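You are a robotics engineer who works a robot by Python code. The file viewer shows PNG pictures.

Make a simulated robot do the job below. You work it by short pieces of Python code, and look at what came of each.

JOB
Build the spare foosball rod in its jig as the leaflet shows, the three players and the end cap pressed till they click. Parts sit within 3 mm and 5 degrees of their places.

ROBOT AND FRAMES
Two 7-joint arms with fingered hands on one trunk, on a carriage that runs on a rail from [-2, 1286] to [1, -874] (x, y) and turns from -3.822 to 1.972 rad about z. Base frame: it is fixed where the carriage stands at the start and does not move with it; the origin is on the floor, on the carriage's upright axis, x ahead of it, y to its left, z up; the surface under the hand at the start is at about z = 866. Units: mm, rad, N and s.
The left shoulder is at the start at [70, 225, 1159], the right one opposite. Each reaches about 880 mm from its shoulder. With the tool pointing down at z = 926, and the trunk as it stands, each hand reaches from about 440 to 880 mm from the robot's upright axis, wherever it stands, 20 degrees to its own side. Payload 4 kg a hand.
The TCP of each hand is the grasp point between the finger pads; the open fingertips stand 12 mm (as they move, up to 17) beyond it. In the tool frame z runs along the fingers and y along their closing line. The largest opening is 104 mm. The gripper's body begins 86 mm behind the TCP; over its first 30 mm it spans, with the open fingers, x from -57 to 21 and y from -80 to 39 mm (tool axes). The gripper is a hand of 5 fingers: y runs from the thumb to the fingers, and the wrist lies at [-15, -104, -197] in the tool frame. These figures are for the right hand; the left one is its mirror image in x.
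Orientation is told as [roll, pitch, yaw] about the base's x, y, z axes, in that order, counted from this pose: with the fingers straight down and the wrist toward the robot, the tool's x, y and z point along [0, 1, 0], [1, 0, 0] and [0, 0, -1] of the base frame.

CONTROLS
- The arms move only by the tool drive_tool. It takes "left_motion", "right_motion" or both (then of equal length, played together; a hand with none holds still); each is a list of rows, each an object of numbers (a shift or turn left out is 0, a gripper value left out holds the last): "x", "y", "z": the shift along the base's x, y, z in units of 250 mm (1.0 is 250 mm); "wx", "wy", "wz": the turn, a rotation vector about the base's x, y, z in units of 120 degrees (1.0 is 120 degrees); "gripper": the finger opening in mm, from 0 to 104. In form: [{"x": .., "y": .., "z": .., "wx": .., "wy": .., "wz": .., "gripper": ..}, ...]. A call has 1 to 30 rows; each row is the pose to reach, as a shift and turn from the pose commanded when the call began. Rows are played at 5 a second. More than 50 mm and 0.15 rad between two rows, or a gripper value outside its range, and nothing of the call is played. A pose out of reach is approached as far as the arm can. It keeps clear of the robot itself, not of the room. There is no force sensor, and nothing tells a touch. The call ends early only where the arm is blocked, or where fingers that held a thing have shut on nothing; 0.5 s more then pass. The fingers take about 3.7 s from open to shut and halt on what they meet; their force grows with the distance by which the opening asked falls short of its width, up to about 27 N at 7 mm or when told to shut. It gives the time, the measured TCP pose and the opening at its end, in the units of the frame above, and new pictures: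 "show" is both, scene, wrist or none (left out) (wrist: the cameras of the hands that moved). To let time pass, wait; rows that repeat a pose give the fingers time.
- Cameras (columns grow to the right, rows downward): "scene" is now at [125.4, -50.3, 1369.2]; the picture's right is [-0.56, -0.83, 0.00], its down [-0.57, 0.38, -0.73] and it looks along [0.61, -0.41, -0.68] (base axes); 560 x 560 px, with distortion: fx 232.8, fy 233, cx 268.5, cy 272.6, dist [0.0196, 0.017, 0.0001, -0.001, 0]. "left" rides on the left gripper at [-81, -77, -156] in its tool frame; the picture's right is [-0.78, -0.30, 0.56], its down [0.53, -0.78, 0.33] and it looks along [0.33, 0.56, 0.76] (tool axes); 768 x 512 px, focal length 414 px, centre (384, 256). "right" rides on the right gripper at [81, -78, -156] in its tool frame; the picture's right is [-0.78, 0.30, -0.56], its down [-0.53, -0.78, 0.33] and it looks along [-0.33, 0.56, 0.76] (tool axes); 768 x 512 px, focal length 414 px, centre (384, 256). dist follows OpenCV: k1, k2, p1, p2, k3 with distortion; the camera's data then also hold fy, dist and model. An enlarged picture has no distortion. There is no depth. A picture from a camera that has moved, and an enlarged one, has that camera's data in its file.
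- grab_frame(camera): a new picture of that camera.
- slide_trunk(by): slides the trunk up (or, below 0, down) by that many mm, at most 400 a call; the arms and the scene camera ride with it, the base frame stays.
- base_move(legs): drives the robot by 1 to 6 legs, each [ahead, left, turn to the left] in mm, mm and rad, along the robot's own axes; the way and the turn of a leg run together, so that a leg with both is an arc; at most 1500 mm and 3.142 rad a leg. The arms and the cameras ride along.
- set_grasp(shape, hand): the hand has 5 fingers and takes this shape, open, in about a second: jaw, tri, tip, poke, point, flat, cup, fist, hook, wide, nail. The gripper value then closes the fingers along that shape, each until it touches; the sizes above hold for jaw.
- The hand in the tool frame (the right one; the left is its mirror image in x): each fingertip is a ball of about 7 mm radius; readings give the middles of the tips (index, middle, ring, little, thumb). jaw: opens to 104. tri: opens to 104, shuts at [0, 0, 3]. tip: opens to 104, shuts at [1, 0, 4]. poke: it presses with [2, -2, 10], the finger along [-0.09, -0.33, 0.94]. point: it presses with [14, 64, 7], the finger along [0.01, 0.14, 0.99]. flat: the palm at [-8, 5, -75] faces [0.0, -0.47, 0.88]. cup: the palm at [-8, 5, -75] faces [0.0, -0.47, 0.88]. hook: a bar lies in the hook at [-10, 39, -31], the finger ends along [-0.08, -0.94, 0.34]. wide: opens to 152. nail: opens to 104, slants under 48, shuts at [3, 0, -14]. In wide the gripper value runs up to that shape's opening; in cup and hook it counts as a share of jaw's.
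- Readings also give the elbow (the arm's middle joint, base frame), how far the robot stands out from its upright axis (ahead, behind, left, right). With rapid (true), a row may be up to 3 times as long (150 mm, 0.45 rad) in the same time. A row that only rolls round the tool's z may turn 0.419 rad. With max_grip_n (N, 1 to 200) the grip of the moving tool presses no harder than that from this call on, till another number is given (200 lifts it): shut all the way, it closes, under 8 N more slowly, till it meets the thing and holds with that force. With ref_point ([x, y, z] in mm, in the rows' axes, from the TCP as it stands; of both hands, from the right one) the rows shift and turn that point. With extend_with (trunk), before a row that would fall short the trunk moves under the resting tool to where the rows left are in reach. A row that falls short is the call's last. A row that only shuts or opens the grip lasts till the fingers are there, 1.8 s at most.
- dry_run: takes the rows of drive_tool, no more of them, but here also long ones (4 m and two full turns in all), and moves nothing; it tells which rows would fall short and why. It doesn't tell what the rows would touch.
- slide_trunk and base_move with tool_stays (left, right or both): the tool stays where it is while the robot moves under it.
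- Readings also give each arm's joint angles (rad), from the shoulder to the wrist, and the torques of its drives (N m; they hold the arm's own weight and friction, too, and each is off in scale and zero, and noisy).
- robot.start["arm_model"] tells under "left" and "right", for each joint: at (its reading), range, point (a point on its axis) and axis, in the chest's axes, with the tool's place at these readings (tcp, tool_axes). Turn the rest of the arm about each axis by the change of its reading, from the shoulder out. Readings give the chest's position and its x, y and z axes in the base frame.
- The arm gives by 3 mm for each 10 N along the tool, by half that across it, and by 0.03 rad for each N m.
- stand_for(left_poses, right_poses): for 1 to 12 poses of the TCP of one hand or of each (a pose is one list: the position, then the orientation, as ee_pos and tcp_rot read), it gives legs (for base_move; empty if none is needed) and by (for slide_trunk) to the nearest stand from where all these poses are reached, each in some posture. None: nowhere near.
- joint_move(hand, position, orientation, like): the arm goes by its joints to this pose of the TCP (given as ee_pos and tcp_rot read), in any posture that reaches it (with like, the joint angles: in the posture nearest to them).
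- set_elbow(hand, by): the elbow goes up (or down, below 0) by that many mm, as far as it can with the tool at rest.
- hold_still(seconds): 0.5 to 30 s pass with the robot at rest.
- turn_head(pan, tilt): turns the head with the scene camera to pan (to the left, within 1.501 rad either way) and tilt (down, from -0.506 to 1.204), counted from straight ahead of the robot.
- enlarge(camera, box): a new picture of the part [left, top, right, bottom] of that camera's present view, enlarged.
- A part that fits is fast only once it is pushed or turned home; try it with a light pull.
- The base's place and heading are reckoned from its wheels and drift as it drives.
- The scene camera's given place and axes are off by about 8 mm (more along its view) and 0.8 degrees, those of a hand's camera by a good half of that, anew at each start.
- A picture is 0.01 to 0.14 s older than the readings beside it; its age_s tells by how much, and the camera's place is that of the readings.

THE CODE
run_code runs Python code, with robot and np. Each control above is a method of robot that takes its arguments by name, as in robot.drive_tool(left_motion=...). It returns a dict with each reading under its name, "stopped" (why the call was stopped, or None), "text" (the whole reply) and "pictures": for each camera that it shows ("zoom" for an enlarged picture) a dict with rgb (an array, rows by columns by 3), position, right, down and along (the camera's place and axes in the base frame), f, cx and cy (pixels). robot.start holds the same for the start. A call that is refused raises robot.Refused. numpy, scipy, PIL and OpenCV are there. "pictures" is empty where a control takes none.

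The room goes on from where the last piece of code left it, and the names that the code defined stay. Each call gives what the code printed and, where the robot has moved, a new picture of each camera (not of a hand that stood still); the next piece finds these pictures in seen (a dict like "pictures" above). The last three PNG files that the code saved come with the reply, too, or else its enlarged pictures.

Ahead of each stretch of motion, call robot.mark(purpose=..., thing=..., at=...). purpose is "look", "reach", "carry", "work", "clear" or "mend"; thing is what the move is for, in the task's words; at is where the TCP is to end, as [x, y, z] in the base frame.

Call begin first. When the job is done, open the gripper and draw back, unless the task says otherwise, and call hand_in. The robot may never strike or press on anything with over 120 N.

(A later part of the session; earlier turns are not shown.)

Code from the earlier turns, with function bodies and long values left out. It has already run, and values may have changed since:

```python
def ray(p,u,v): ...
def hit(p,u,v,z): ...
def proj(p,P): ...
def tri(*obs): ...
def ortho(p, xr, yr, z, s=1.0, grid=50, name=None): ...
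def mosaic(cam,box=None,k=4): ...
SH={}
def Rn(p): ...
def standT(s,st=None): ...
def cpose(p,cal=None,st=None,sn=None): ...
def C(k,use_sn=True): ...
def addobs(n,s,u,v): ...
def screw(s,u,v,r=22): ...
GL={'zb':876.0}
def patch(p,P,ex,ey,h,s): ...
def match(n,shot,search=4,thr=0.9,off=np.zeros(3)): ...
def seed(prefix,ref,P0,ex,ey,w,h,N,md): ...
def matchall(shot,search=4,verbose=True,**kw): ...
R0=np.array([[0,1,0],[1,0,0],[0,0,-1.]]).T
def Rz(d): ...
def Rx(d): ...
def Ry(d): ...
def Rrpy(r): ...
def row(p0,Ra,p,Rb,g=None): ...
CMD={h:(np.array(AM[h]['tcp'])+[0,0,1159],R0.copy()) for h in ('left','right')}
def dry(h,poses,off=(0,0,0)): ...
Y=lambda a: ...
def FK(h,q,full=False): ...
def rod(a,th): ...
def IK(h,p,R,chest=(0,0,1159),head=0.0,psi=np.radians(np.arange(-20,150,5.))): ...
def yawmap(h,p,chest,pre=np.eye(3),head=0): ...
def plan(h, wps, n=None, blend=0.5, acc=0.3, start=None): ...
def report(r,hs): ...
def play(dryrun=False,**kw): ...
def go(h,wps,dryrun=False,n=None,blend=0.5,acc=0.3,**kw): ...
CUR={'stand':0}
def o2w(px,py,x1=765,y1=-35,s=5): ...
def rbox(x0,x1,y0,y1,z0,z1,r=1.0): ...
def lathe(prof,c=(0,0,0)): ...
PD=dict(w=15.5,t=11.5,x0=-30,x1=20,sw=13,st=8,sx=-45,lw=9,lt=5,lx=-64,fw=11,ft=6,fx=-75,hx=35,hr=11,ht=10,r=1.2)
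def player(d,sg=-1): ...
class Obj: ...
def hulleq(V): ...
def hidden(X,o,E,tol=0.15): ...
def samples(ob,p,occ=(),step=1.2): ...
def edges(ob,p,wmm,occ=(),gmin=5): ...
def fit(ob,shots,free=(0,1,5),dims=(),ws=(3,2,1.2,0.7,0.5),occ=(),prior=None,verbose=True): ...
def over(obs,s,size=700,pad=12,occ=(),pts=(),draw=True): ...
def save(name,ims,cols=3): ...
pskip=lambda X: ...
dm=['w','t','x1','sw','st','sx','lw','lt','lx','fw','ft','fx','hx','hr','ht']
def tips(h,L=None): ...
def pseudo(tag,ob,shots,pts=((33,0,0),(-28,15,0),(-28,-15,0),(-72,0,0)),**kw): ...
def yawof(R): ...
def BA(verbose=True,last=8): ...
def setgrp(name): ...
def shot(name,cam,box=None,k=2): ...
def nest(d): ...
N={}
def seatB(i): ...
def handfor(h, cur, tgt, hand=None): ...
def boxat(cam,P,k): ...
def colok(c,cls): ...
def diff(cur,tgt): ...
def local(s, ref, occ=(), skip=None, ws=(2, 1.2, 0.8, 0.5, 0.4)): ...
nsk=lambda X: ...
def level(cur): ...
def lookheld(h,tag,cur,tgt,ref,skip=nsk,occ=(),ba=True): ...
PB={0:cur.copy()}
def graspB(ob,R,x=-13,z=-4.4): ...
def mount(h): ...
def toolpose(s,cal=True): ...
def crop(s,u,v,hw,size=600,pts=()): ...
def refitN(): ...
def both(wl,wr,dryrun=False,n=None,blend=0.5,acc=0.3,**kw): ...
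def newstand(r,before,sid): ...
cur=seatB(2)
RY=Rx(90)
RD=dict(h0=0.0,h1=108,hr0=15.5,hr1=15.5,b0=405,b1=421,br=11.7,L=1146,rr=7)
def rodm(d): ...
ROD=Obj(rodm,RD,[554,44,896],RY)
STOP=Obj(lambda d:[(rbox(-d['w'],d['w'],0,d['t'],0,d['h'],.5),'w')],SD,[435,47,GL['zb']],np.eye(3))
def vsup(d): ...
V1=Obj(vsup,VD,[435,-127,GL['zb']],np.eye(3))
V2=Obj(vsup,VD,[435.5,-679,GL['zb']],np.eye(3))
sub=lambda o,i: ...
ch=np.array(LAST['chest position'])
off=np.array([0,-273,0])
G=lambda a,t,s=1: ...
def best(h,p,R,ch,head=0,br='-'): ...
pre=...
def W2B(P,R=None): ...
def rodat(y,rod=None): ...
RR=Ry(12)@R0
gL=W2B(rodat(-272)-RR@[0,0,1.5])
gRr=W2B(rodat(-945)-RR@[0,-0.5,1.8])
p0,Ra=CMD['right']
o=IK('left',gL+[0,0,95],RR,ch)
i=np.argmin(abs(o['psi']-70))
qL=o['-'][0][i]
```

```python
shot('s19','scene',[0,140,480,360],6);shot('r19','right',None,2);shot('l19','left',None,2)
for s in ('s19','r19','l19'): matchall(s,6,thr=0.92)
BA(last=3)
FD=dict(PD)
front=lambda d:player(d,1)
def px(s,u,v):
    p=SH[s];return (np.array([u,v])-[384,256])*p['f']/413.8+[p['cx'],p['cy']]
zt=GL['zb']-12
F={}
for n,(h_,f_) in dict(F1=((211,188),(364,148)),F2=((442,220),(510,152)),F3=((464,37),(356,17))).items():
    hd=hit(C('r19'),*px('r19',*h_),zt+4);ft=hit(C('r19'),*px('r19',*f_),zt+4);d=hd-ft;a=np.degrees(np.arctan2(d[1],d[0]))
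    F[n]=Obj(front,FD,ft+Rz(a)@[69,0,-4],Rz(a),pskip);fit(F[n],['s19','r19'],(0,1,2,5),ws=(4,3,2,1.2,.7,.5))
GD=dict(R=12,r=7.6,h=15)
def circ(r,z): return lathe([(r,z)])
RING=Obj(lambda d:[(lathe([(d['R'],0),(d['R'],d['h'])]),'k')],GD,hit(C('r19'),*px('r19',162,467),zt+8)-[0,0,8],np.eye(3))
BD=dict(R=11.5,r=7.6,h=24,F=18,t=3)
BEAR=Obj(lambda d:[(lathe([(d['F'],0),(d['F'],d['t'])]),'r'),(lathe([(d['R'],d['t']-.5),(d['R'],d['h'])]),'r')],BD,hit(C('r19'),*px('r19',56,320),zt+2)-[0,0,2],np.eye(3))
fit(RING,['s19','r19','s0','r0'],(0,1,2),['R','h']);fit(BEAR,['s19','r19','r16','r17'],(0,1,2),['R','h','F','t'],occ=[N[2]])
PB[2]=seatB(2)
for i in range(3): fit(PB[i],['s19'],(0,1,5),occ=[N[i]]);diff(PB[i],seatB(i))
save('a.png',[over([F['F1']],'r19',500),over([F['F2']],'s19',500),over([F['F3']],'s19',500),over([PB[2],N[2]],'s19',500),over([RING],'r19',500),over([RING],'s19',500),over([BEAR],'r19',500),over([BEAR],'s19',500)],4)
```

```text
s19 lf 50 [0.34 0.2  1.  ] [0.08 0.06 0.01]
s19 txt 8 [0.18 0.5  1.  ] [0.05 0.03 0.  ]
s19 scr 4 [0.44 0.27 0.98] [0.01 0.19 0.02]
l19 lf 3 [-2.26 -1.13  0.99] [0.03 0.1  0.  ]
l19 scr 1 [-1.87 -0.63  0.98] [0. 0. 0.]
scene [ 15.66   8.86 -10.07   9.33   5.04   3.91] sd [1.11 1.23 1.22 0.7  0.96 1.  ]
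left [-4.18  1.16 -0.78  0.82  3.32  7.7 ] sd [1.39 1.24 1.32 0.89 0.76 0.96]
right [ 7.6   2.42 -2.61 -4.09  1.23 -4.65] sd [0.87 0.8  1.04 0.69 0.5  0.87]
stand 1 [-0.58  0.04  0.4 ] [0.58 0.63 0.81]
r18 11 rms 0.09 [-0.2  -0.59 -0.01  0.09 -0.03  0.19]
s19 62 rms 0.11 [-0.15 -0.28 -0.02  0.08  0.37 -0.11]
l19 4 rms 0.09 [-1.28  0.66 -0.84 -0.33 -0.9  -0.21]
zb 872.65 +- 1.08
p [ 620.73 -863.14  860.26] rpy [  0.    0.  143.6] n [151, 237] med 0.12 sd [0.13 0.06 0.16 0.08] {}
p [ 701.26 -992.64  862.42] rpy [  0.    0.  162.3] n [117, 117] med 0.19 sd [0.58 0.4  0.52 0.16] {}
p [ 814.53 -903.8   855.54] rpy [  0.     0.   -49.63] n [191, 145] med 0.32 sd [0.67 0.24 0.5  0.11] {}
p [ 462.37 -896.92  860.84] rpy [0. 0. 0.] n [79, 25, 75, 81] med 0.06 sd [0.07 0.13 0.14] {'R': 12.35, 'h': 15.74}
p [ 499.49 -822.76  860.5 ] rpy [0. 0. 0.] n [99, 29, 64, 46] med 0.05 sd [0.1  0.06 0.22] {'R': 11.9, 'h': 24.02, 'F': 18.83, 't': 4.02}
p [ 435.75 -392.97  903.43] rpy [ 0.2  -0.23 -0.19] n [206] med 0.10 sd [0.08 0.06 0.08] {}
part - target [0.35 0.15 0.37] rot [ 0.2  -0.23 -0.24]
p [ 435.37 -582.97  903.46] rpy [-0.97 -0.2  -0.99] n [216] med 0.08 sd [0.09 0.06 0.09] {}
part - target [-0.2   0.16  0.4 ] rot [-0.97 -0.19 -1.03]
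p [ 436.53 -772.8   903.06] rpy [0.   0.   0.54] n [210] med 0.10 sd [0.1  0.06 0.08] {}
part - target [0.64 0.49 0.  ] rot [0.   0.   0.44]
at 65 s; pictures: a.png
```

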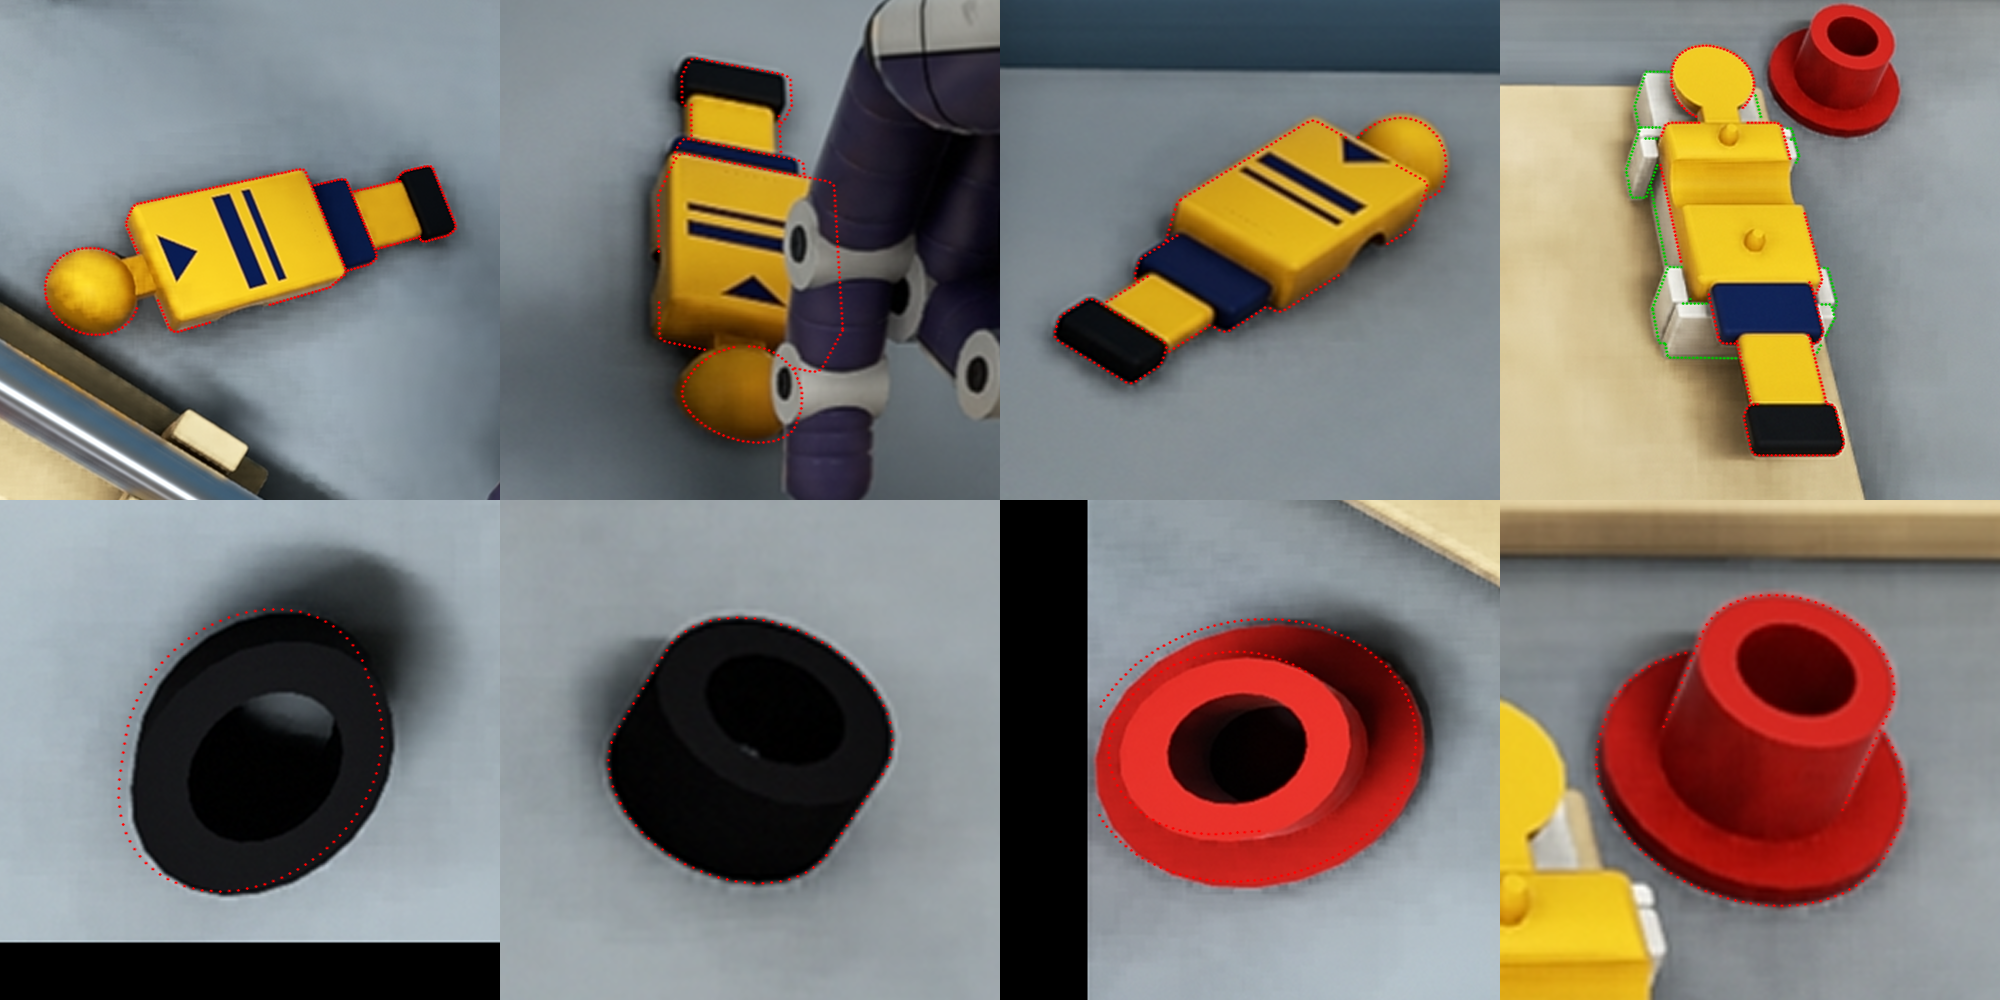

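```python
for n in F: F[n].p[2]=860.6;fit(F[n],['s19'],(0,1,5),ws=(5,4,3,2,1.2,.7,.5))
pseudo('F1',F['F1'],['s19','r19'],verbose=False);pseudo('F3',F['F3'],['s19','r19'],verbose=False)
pseudo('RING',RING,['s19','r19','s0','r0'],pts=((0,0,8),),verbose=False);pseudo('BEAR',BEAR,['s19','r19','r16'],pts=((0,0,8),),verbose=False)
BA(last=3)
for n in F: fit(F[n],['s19','r19'],(0,1,2,5))
fit(F['F1'],['s19','r19'],(0,1,5),dm,ws=(1,.6,.4))
fit(RING,['s19','r19','s0','r0'],(0,1,2),['R','h']);fit(BEAR,['s19','r19','r16','r17'],(0,1,2),['R','h','F','t'],occ=[N[2]])
hole=lambda o,z:Obj(lambda d:[(circ(d['r'],z),'a')],o.d,o.p.copy(),o.R.copy())
fit(hole(BEAR,BD['h']),['s19','r19','r16'],(0,1),['r'],ws=(1.2,.7,.5))
def seg(rod,y0,y1):
    c=rodat((y0+y1)/2,rod);L=abs(y1-y0)/2
    return Obj(lambda d:[(lathe([(d['rr'],-L),(d['rr'],L)]),'a')],RD,c,rod.R.copy(),lambda X:np.abs(X[:,2])>L-0.5)
sg=seg(ROD,-910,-965);fit(sg,['r19','s1b'],(0,2),['rr'],ws=(2,1.2,.7,.5))
sg2=seg(ROD,-75,-160);fit(sg2,['l0','s0','r0','s19'],(0,2),['rr'],ws=(2,1.2,.7,.5))
sg3=seg(ROD,-270,-350);fit(sg3,['l19','s19','r8'],(0,2),['rr'],ws=(2,1.2,.7,.5))
END=Obj(lambda d:[(lathe([(d['rr'],-40),(d['rr'],-1),(d['rr']-1,0)]),'a')],RD,rodat(-1105),ROD.R.copy(),lambda X:X[:,2]<-39.5)
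fit(END,['r19','s19','s1b'],(0,1,2),ws=(3,2,1.2,.7,.5))
save('a.png',[over([sg],'r19',600),over([sg3],'r8',600),over([sg3],'l19',600),over([END],'r19',600),over([END],'s19',600),over([END],'s1b',600)])
```

```text
p [ 621.2  -861.89  860.6 ] rpy [  0.     0.   143.64] n [183] med 0.09 sd [0.1  0.09 0.1 ] {}
p [ 703.72 -994.13  860.6 ] rpy [  0.     0.   163.36] n [125] med 0.16 sd [0.13 0.22 0.21] {}
p [ 808.33 -901.14  860.6 ] rpy [  0.     0.   -49.32] n [195] med 0.13 sd [0.11 0.09 0.11] {}
scene [15.41  9.11 -9.89  9.43  4.98  3.61] sd [1.08 1.17 1.18 0.66 0.94 0.96]
left [-4.23  1.25 -0.43  0.79  3.28  7.54] sd [1.36 1.23 1.25 0.87 0.75 0.94]
right [ 7.65  2.21 -2.26 -4.22  1.24 -4.91] sd [0.83 0.77 0.97 0.67 0.44 0.85]
stand 1 [-0.7   0.01  0.55] [0.57 0.62 0.77]
s19 72 rms 0.10 [-0.07 -0.24 -0.09  0.07  0.37 -0.12]
r19 10 rms 0.05 [ 0.78 -0.5   0.24 -0.01  0.56  0.47]
l19 4 rms 0.10 [-1.34  0.63 -0.86 -0.29 -0.94 -0.3 ]
zb 872.60 +- 1.05
p [ 620.72 -862.08  860.7 ] rpy [  0.    0.  143.6] n [184, 236] med 0.08 sd [0.11 0.05 0.15 0.06] {}
p [ 703.   -994.05  860.85] rpy [  0.     0.   163.27] n [123, 116] med 0.13 sd [0.58 0.4  0.51 0.14] {}
p [ 807.87 -901.35  860.54] rpy [  0.    0.  -49.4] n [195, 183] med 0.12 sd [0.25 0.08 0.21 0.08] {}
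p [ 620.71 -862.    860.7 ] rpy [  0.     0.   143.53] n [182, 240] med 0.03 sd [0.18 0.11 0.07] {'w': 15.92, 't': 12.9, 'x1': 19.77, 'sw': 12.9, 'st': 6.73, 'sx': -44.83, 'lw': 8.83, 'lt': 4.85, 'lx': -63.12, 'fw': 10.83, 'ft': 6.8, 'fx': -74.73, 'hx': 33.97, 'hr': 10.88, 'ht': 12.75}
p [ 462.15 -897.31  860.64] rpy [0. 0. 0.] n [79, 80, 75, 81] med 0.05 sd [0.05 0.06 0.11] {'R': 12.39, 'h': 15.7}
p [ 499.19 -823.05  860.48] rpy [0. 0. 0.] n [99, 111, 64, 46] med 0.05 sd [0.06 0.05 0.18] {'R': 11.93, 'h': 23.96, 'F': 18.86, 't': 3.92}
p [ 499.16 -823.06  860.48] rpy [0. 0. 0.] n [35, 44, 38] med 0.02 sd [0.07 0.07] {'r': 7.23}
p [ 554.99 -937.5   895.04] rpy [90.    0.    0.06] n [79, 54] med 0.02 sd [0.08 0.16] {'rr': 6.98}
p [ 554.36 -117.5   894.9 ] rpy [90.    0.    0.06] n [146, 148, 169, 142] med 0.04 sd [0.1  0.14] {'rr': 6.96}
p [ 554.34 -310.    895.14] rpy [90.    0.    0.06] n [133, 133, 114] med 0.04 sd [0.04 0.08] {'rr': 6.97}
p [  554.94 -1100.23   895.43] rpy [90.    0.    0.06] n [61, 78, 50] med 0.07 sd [0.11 0.23 0.15] {}
at 65 s; pictures: a.png
```

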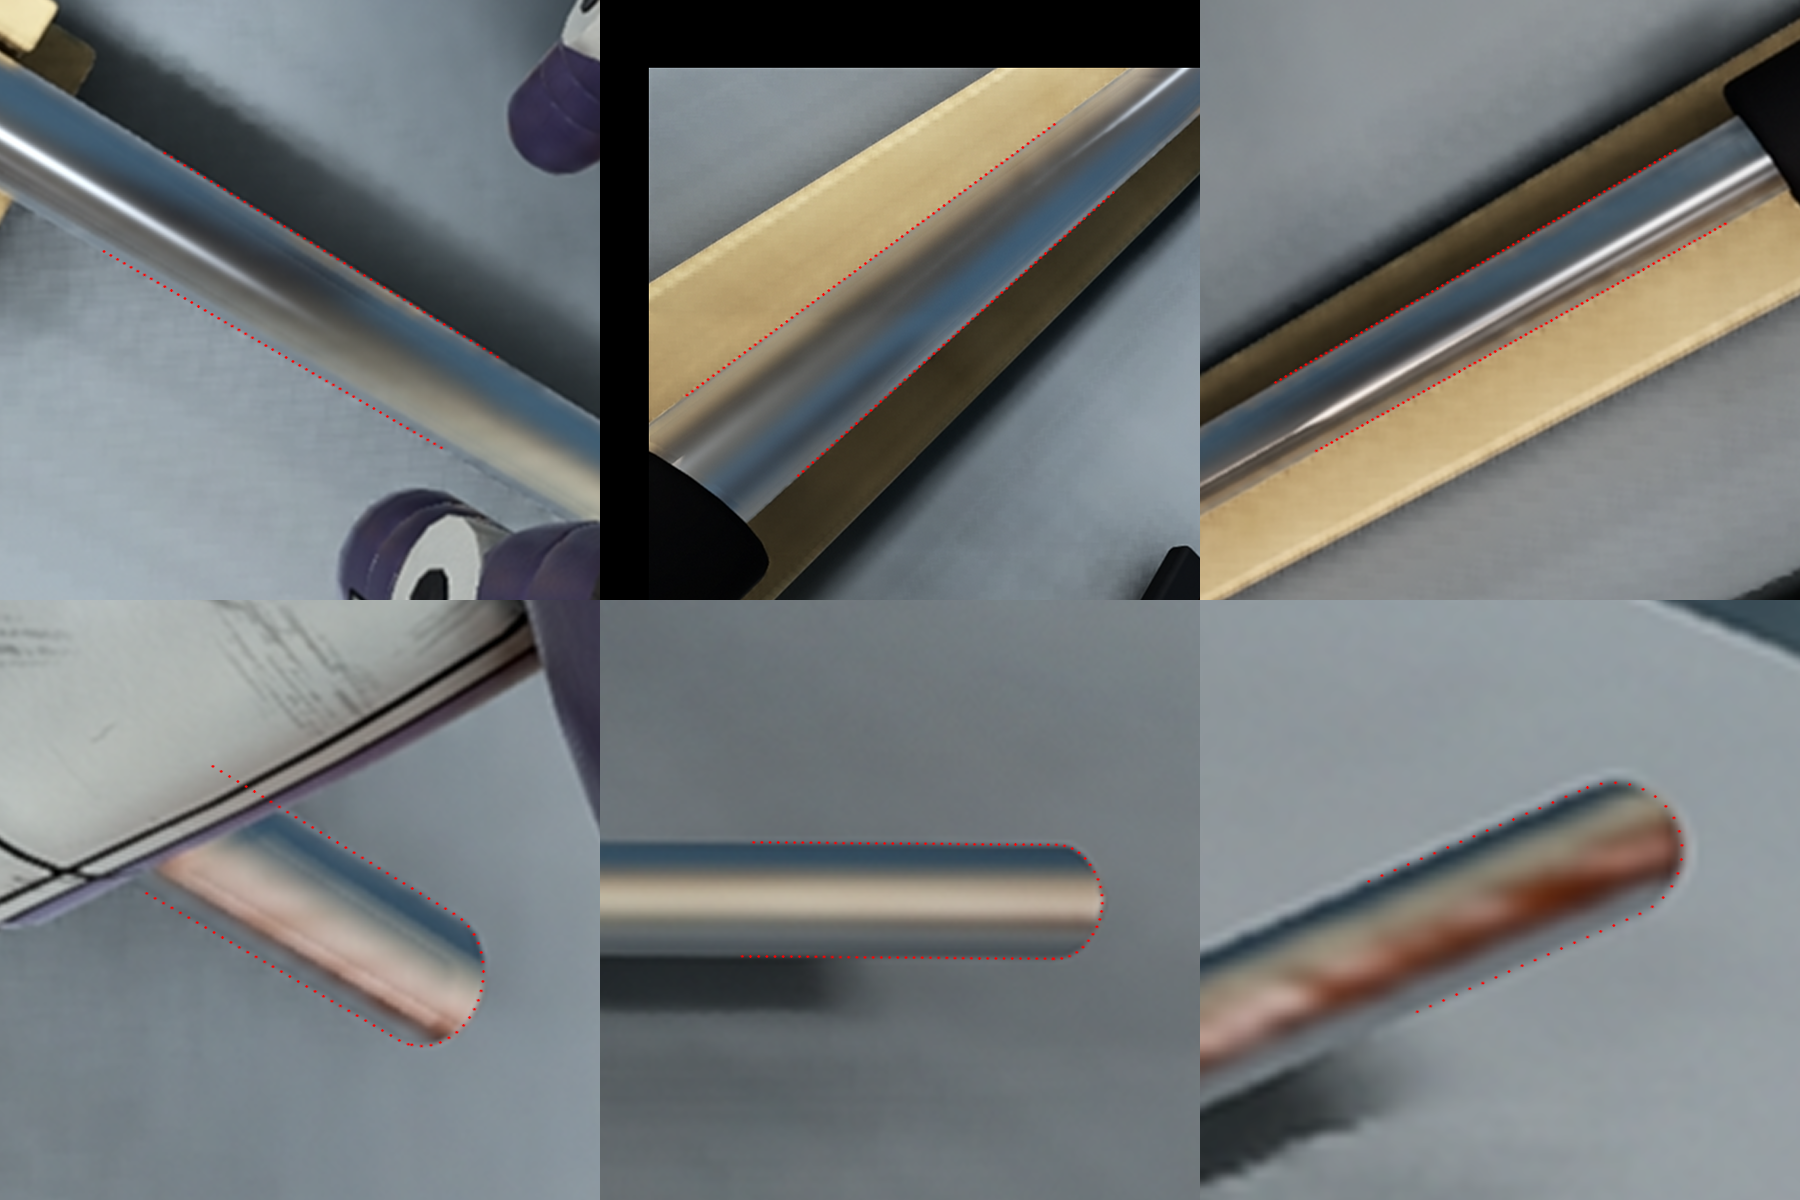

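```python
RD['rr']=7.0;RD['L']=1144.2;ROD.p[2]=895.15;ROD.p[0]=554.1;ROD.R=Rz(0.045)@RY
gL=W2B(rodat(-272)-RR@[0,0,1.5]);gRr=W2B(rodat(-945)-RR@[0,0,1.8]);gRr[2]-=0.6;print(gL,gRr)
robot.mark(purpose='reach',thing='rod',at=gRr.tolist())
r=both([(gL+[2,0,25],RR,44,12),(gL,RR,40,9)],[(gRr,RR,40,8)],n=14)
shot('r20','right',None,2);shot('l20','left',None,2)
for s,g_,h in (('r20',sg,'right'),('l20',sg3,'left')):
    print(h,[(x-g_.p)[[0,2]] for x in tips(h)])
r=play(left=[(*CMD['left'],6)],right=[(*CMD['right'],6)],max_grip_n=200)
for s,g_,h in (('r20',sg,'right'),('l20',sg3,'left')):
    print(h,[(x-g_.p)[[0,2]] for x in tips(h)])
robot.enlarge(camera='scene',box=[45,215,145,315]);robot.enlarge(camera='scene',box=[350,215,450,315]);robot.enlarge(camera='left',box=[250,180,650,446])
```

```text
[ 555.54 -272.31  896.62] [ 555.76 -945.31  896.31]
14 rows
left t 67.5 pos [556.1, -271.8, 897.4] err [0.56 0.51 0.78] rot err [ 0.    2.56 -1.  ] grip 40.6
  q [1.073, 1.091, -1.075, 1.796, 1.103, -1.316, 0.658] tau [14.43, 2.24, 7.4, 2.69, -0.5, 0.48, 0.01] elbow [226.5, -83.0, 1087.5] chest [0.6, -600.3, 1160.5]
  tips [[-5.3, 26.8, 4.7], [10.6, 26.8, 3.9], [27.3, 27.4, 0.6], [41.9, 30.2, -12.8], [0.9, -27.1, 3.0]]
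right t 67.5 pos [555.9, -946.1, 896.5] err [ 0.14 -0.79  0.19] rot err [-0.98  2.56  2.21] grip 40.7
  q [1.208, 1.141, -1.253, 1.777, 1.164, -1.234, 0.649] tau [18.95, 4.71, 6.94, 1.54, -0.07, 0.38, 0.07] elbow [221.8, -1129.3, 1109.0] chest [0.6, -600.3, 1160.5]
  tips [[0.6, 26.8, 3.9], [-8.7, -4.5, -48.5], [-24.7, -7.2, -55.6], [-35.5, -9.0, -62.2], [-0.3, -27.5, 3.3]]
left joints allow a turn about the tool's z of [2.443, -2.793]
right joints allow a turn about the tool's z of [2.793, -2.269]
right [array([26.29, -7.99]), array([ 6.74, 49.83]), array([ 5.63, 57.36]), array([ 5.28, 64.2 ]), array([-26.66,   4.02])]
left [array([26.96, -7.98]), array([27.15, -7.19]), array([28.44, -4.09]), array([34.01,  8.42]), array([-25.37,   5.03])]
left t 69.1 pos [556.4, -271.6, 897.2] err [0.86 0.71 0.58] rot err [ 0.    1.56 -6.  ] grip 8.4
  q [1.073, 1.091, -1.075, 1.794, 1.103, -1.314, 0.654] tau [15.32, 1.85, 7.34, 2.74, -0.23, 0.42, 0.04] elbow [227.5, -82.9, 1086.6] chest [0.9, -600.2, 1160.5]
  tips [[-7.3, 10.7, 4.2], [10.4, 11.2, 4.0], [27.2, 11.1, 0.9], [43.3, 9.8, -11.9], [-0.9, -12.2, 2.0]]
right t 69.1 pos [556.1, -946.0, 896.0] err [ 0.34 -0.69 -0.31] rot err [-0.98  2.56  2.21] grip 12.9
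  q [1.208, 1.141, -1.253, 1.777, 1.162, -1.234, 0.649] tau [19.51, 4.98, 7.78, 1.98, -0.08, 0.47, 0.11] elbow [221.8, -1129.3, 1109.0] chest [0.9, -600.2, 1160.5]
  tips [[0.7, 10.4, 3.0], [-9.1, -4.2, -52.5], [-25.0, -7.0, -60.3], [-35.6, -8.3, -65.6], [-0.2, -11.4, 2.0]]
left joints allow a turn about the tool's z of [2.443, -2.793]
right joints allow a turn about the tool's z of [2.793, -2.269]
right [array([10.65, -4.16]), array([ 8.08, 53.18]), array([ 7.01, 61.41]), array([ 6.88, 66.88]), array([-10.45,   1.41])]
left [array([11.59, -4.29]), array([12.23, -4.2 ]), array([12.88, -1.15]), array([14.39, 11.64]), array([-10.3 ,   2.66])]
at 69 s; pictures: scene, right, left, 402_zoom.png, 403_zoom.png, 404_zoom.png
```

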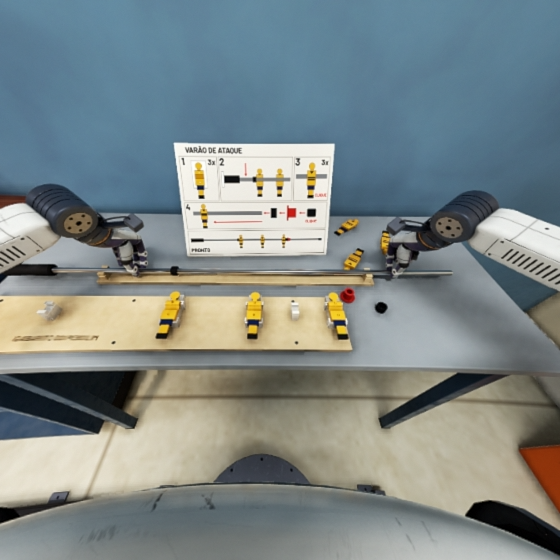

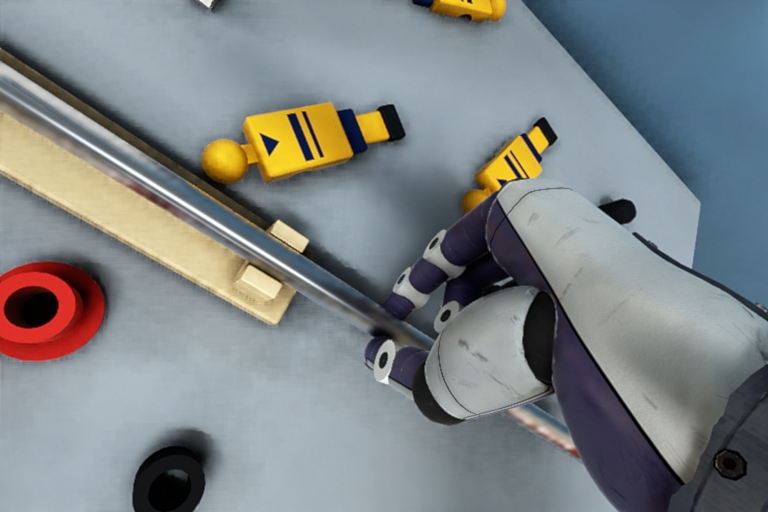

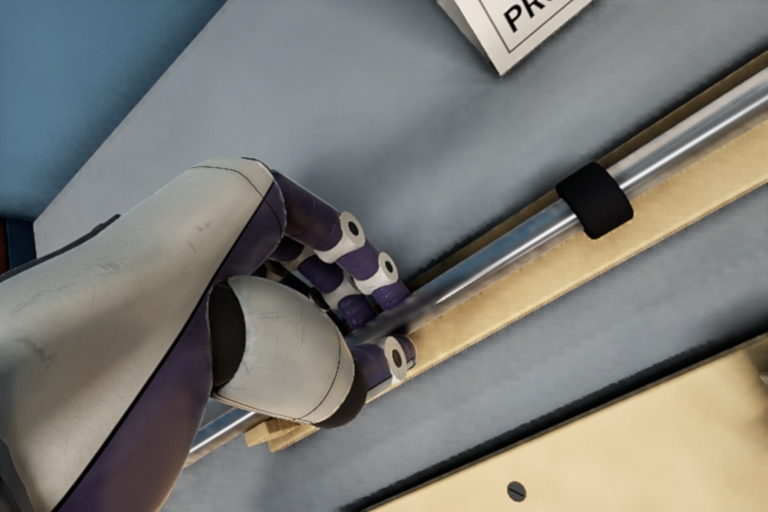

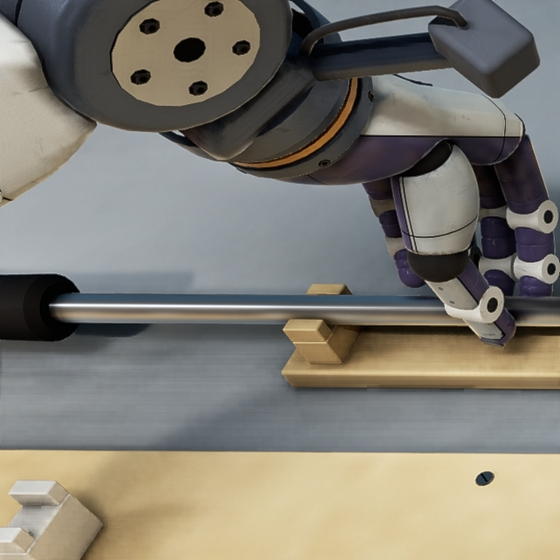

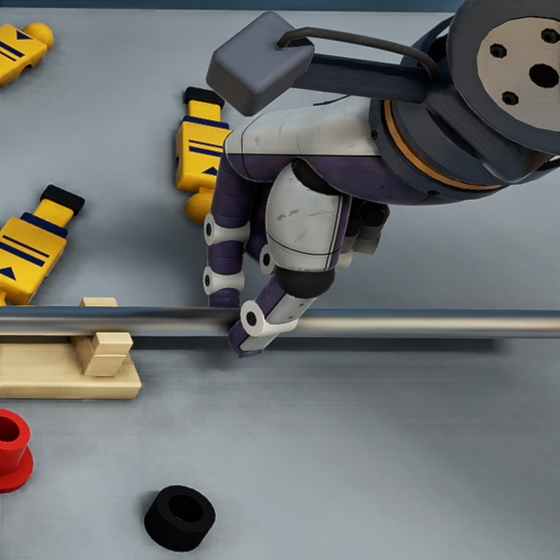

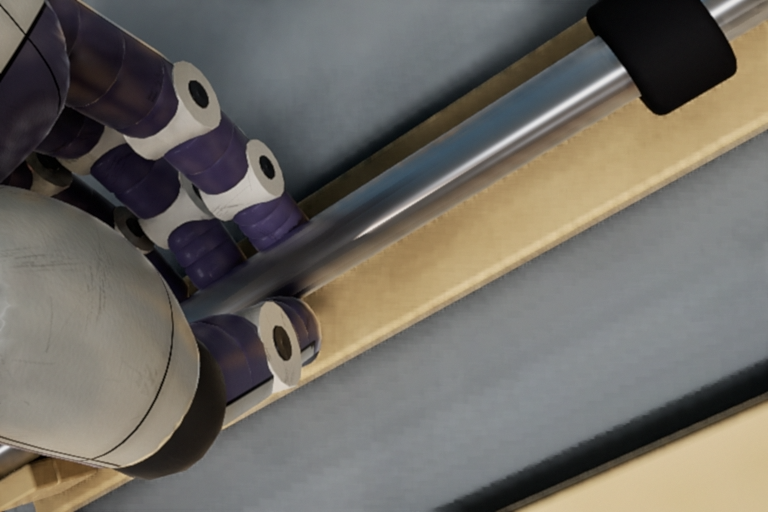

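```python
def rodtgt(y): return np.array([np.interp(y,[-1500,500],[V1.p[0]+(V2.p[0]-V1.p[0])*(yy-V1.p[1])/(V2.p[1]-V1.p[1]) for yy in(-1500,500)]),y,903.0])
dL=rodtgt(-272)-rodat(-272);dR=rodtgt(-945)-rodat(-945);print(dL,dR)
pl,pr_=CMD['left'][0].copy(),CMD['right'][0].copy()
robot.mark(purpose='carry',thing='rod',at=(pr_+dR).tolist())
mk=lambda p,d:[(p+[0,0,14],None,None,7),(p+[-8,0,46],None,None,16),(p+d+[14,-2,42],None,None,20),(p+d+[0,-2,32],None,None,12),(p+d+[0,-2,18],None,None,8)]
r=both(mk(pl,dL),mk(pr_,dR))
shot('s21','scene',[0,250,480,345],6);shot('r21','right',None,2);shot('l21','left',None,2)
save('a.png',[SH['s21']['rgb'][:,:1400],SH['s21']['rgb'][:,-1400:]],1)
```

```text
[-119.06    0.      7.85] [-118.84    0.      7.85]
16 rows
left t 72.6 pos [437.4, -274.7, 922.4] err [ 0.92 -0.39 -0.07] rot err [ 0.    1.56 -4.  ] grip 8.5
  q [0.986, 1.403, -1.019, 2.229, 1.166, -1.306, 0.833] tau [10.98, 4.14, 7.95, 2.18, -0.63, 0.76, 0.06] elbow [138.9, -41.4, 1126.1] chest [1.1, -600.0, 1160.6]
  tips [[-5.9, 11.3, 4.6], [10.4, 11.2, 4.0], [27.2, 11.9, -0.6], [43.2, 7.3, -11.2], [-0.8, -13.2, 2.3]]
right t 72.6 pos [437.4, -947.8, 922.5] err [ 0.48 -0.49  0.34] rot err [-0.98  2.56  2.21] grip 12.2
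  q [1.185, 1.461, -1.241, 2.201, 1.201, -1.234, 0.785] tau [11.72, 6.03, 6.48, 0.98, 0.03, 0.47, 0.06] elbow [125.5, -1159.8, 1146.1] chest [1.1, -600.0, 1160.6]
  tips [[0.7, 10.4, 3.0], [-8.0, -2.6, -59.4], [-24.8, -4.7, -65.7], [-37.9, -6.4, -70.4], [1.2, -10.9, 1.9]]
left joints allow a turn about the tool's z of [3.665, -2.094]
right joints allow a turn about the tool's z of [2.269, -3.665]
at 73 s; pictures: scene, right, left, a.png
```

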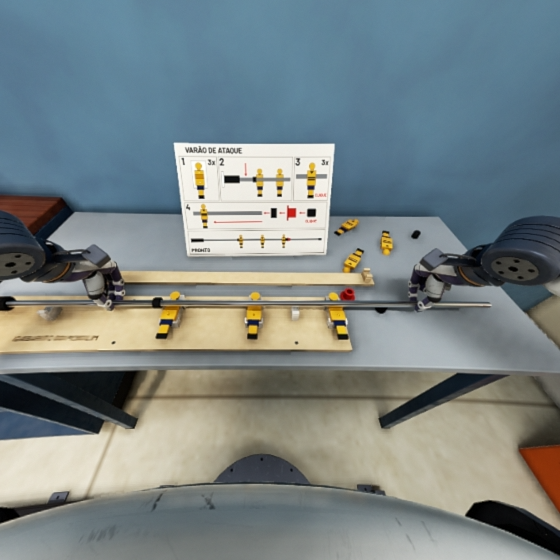

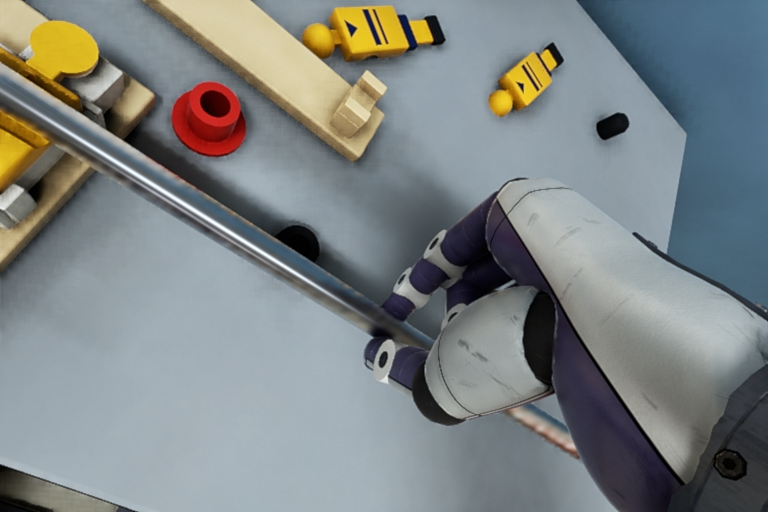

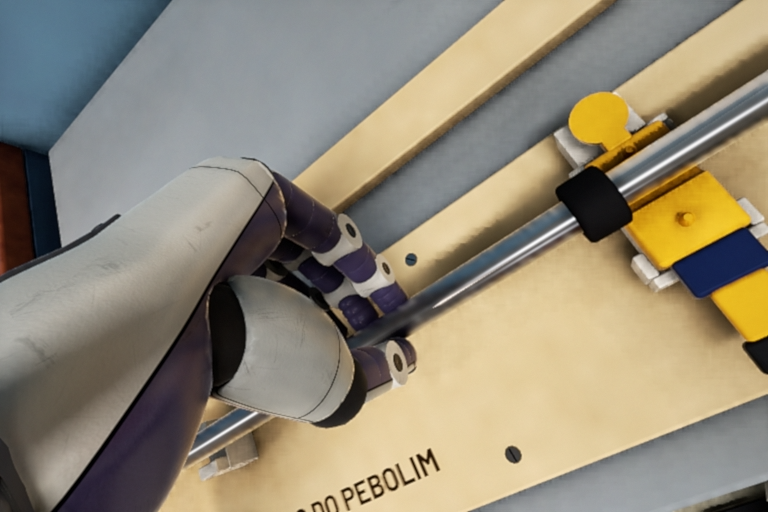

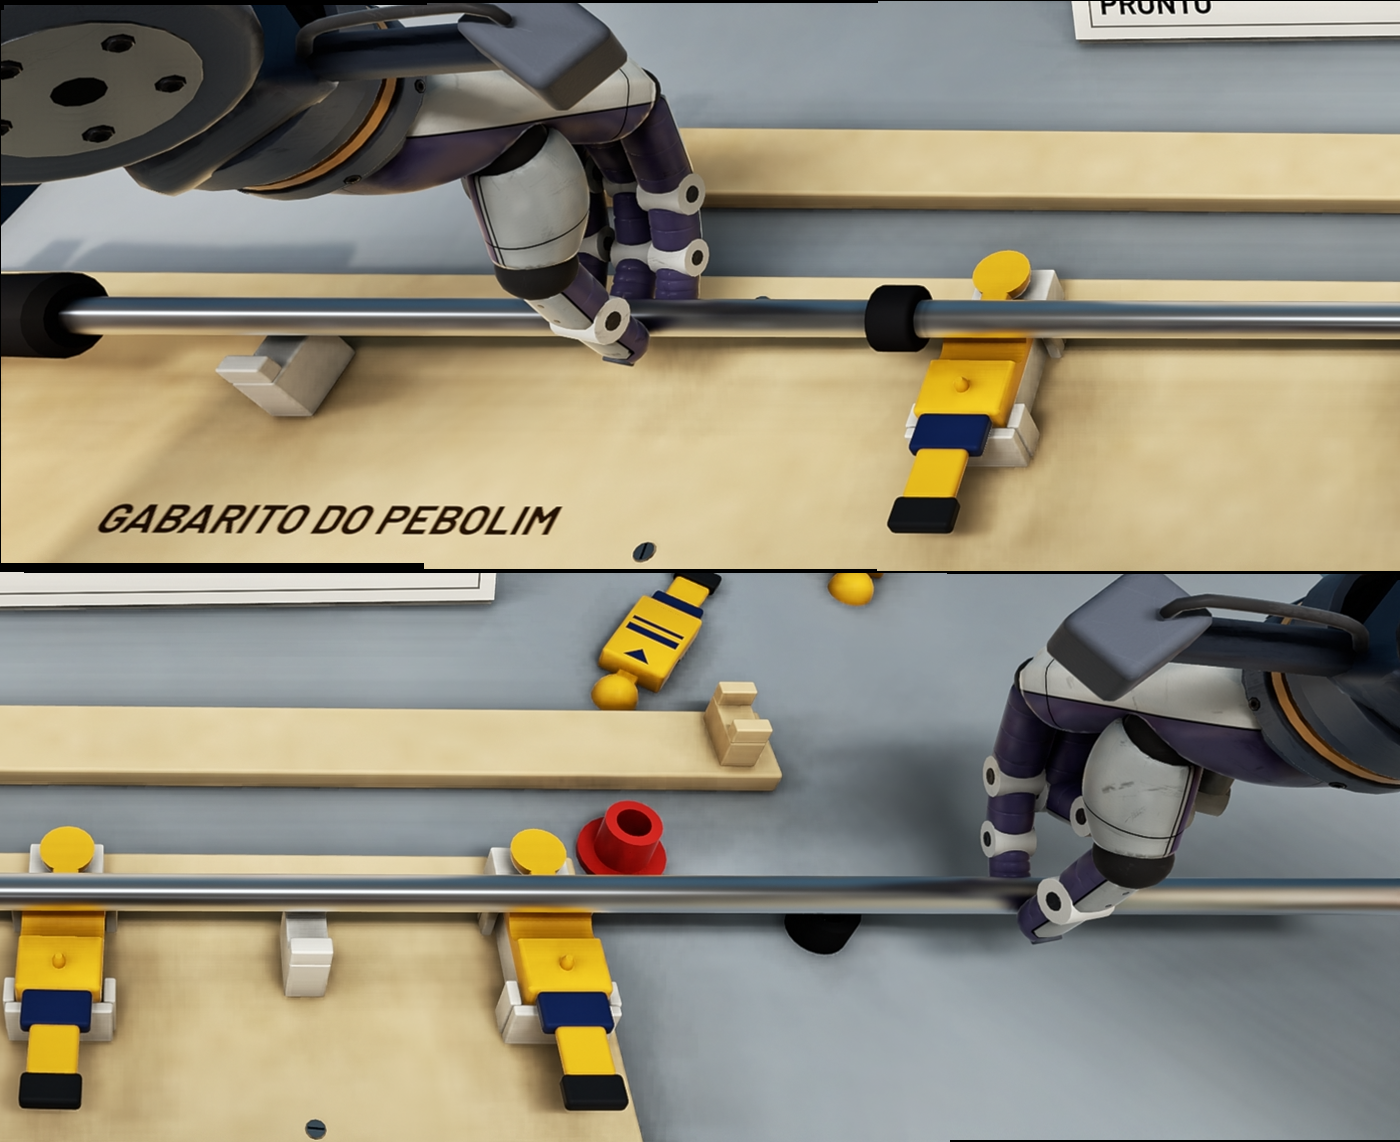

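```python
shot('s21b','scene',[335,200,428,293],6)
for s in ('s21','r21','l21','l20'): matchall(s,5,thr=0.92)
fit(F['F2'],['s21b','r21'],(0,1,5))
pseudo('F1',F['F1'],['r20','r21','s21b'],verbose=False);pseudo('F2',F['F2'],['r21','s21b','s1b'],verbose=False);pseudo('BEAR',BEAR,['r21'],pts=((0,0,8),),verbose=False)
def rodfit(t,guess,segsL=((-290,-350),(-400,-450)),segsR=((-820,-925),)):
    out=[]
    for (a,b),h in [(s,'l') for s in segsL]+[(s,'r') for s in segsR]:
        q=seg(guess,a,b);fit(q,[h+t,'s'+t],(0,2),ws=(2.5,1.5,.8,.5));out.append(q)
    P=np.array([q.p for q in out]);cx=np.polyfit(P[:,1],P[:,0],1);cz=np.polyfit(P[:,1],P[:,2],1)
    rod=guess.copy();y=rod.p[1];rod.p=np.array([np.polyval(cx,y),y,np.polyval(cz,y)]);rod.R=Rz(-np.degrees(cx[0]))@Rx(np.degrees(cz[0]))@RY
    bp=Obj(lambda d:rodm(d)[3:],RD,rod.p,rod.R);fit(bp,['l'+t,'s'+t],(1,),ws=(3,2,1.2,.7,.5),occ=[PB[0]]);rod.p[1]=bp.p[1]
    for y in (-123,-272,-393,-583,-773,-945): print(y,rodat(y,rod)-rodtgt(y))
    print('bumper gap',(rod.p[1]-RD['b1'])-(PB[0].p[1]+PD['w']),'stop gap',STOP.p[1]-(rod.p[1]-RD['h0']))
    return rod,out,bp
g0=ROD.copy();g0.p=rodtgt(42)+[0,0,17];g0.R=Rz(0.06)@RY
pseudo('PB0',PB[0],['s19'],occ=[N[0]],verbose=False);pseudo('PB0',PB[0],['l21'],occ=[N[0],g0],verbose=False)
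BA(last=6)
fit(PB[0],['s19','l16','r16'],(0,1,2,5),occ=[N[0]]);fit(STOP,['s0','l0','l13'],(0,1));fit(V1,['s0','l0','r0','r4','r7'],(0,1));fit(V2,['s0','s13','s16','l16','r16'],(0,1))
bp=Obj(lambda d:rodm(d)[3:],RD,ROD.p,ROD.R);fit(bp,['l19','l20','s19','r0'],(0,2),['b0','b1','br'],ws=(1.2,.7,.5))
hp=Obj(lambda d:rodm(d)[:3],RD,ROD.p,ROD.R);fit(hp,['s0','l0','l13'],(0,2),['h0'],ws=(1.2,.7,.5))
rod,sgs,bp=rodfit('21',g0)
save('a.png',[over([sub(bp,0),PB[0]],'l21',600,25),over([sub(bp,0),PB[0]],'s21',600,25),over([sgs[-1]],'r21',600),over([sub(hp,0)],'l0',600),over([sub(hp,0)],'s0',600),over([sub(hp,0)],'l13',600)])
```

```text
s21 txt 8 [0.07 0.25 0.99] [0.03 0.02 0.  ]
l21 txt 2 [-0.5   1.55  0.99] [0.02 0.01 0.  ]
l21 scr 2 [-0.25  1.7   0.98] [0.03 0.13 0.01]
p [ 703.01 -993.73  860.85] rpy [  0.     0.   162.11] n [204, 205] med 0.14 sd [0.07 0.06 0.09] {}
scene [ 15.17   9.05 -10.11   9.57   4.93   3.17] sd [1.   1.04 1.05 0.6  0.92 0.89]
left [-3.68  1.68 -0.79  0.49  3.32  7.25] sd [1.2  1.16 1.14 0.81 0.69 0.9 ]
right [ 7.72  2.1  -2.36 -4.39  1.25 -5.13] sd [0.79 0.74 0.89 0.65 0.39 0.82]
stand 1 [-0.57 -0.16  0.41] [0.55 0.57 0.71]
l19 4 rms 0.12 [-1.11  1.18 -0.66 -0.52 -0.84 -0.55]
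r20 4 rms 0.06 [ 0.38 -0.38  0.22  0.18  0.35  0.14]
s21 8 rms 0.07 [ 0.05  0.03 -0.03  0.03  0.2  -0.01]
r21 9 rms 0.06 [ 0.38 -0.07  0.27 -0.24  0.46  0.13]
l21 8 rms 0.31 [-1.76 -1.96 -0.52  0.64 -0.09  0.45]
s21b 8 rms 0.04 [ 0.05  0.03 -0.03  0.03  0.2  -0.01]
zb 872.54 +- 1.03
p [ 435.52 -393.15  903.15] rpy [ 0.2  -0.23 -0.22] n [205, 229, 139] med 0.11 sd [0.06 0.06 0.07 0.06] {}
p [434.57  45.91 872.74] rpy [0. 0. 0.] n [110, 94, 127] med 0.06 sd [0.06 0.03] {}
p [ 434.71 -123.11  872.74] rpy [0. 0. 0.] n [93, 92, 65, 99, 101] med 0.13 sd [0.04 0.06] {}
p [ 435.3  -678.24  872.74] rpy [0. 0. 0.] n [93, 89, 113, 72, 78] med 0.15 sd [0.04 0.05] {}
p [553.86  44.   895.3 ] rpy [90.    0.    0.05] n [58, 26, 58, 55] med 0.08 sd [0.1  0.17] {'b0': 404.51, 'b1': 419.72, 'br': 12.29}
p [553.92  44.   895.04] rpy [90.    0.    0.05] n [114, 104, 113] med 0.17 sd [0.12 0.2 ] {'h0': -0.97}
p [ 435.41 -320.    919.52] rpy [90.    0.    0.06] n [99, 99] med 0.06 sd [0.11 0.21] {}
p [ 434.72 -425.    921.28] rpy [90.    0.    0.06] n [54, 82] med 0.06 sd [0.16 0.29] {}
p [ 436.84 -872.5   921.77] rpy [90.    0.    0.06] n [183, 169] med 0.10 sd [0.09 0.18] {}
p [433.79  42.42 919.01] rpy [89.82  0.    0.18] n [56, 60] med 0.11 sd [0.07] {}
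-123 [-0.4   0.   16.53]
-272 [-0.07  0.   17.01]
-393 [ 0.19  0.   17.39]
-583 [ 0.6  0.  18. ]
-773 [ 1.01  0.   18.61]
-945 [ 1.39  0.   19.16]
bumper gap -0.1660910359169634 stop gap 2.5292013624185543
at 73 s; pictures: a.png
```

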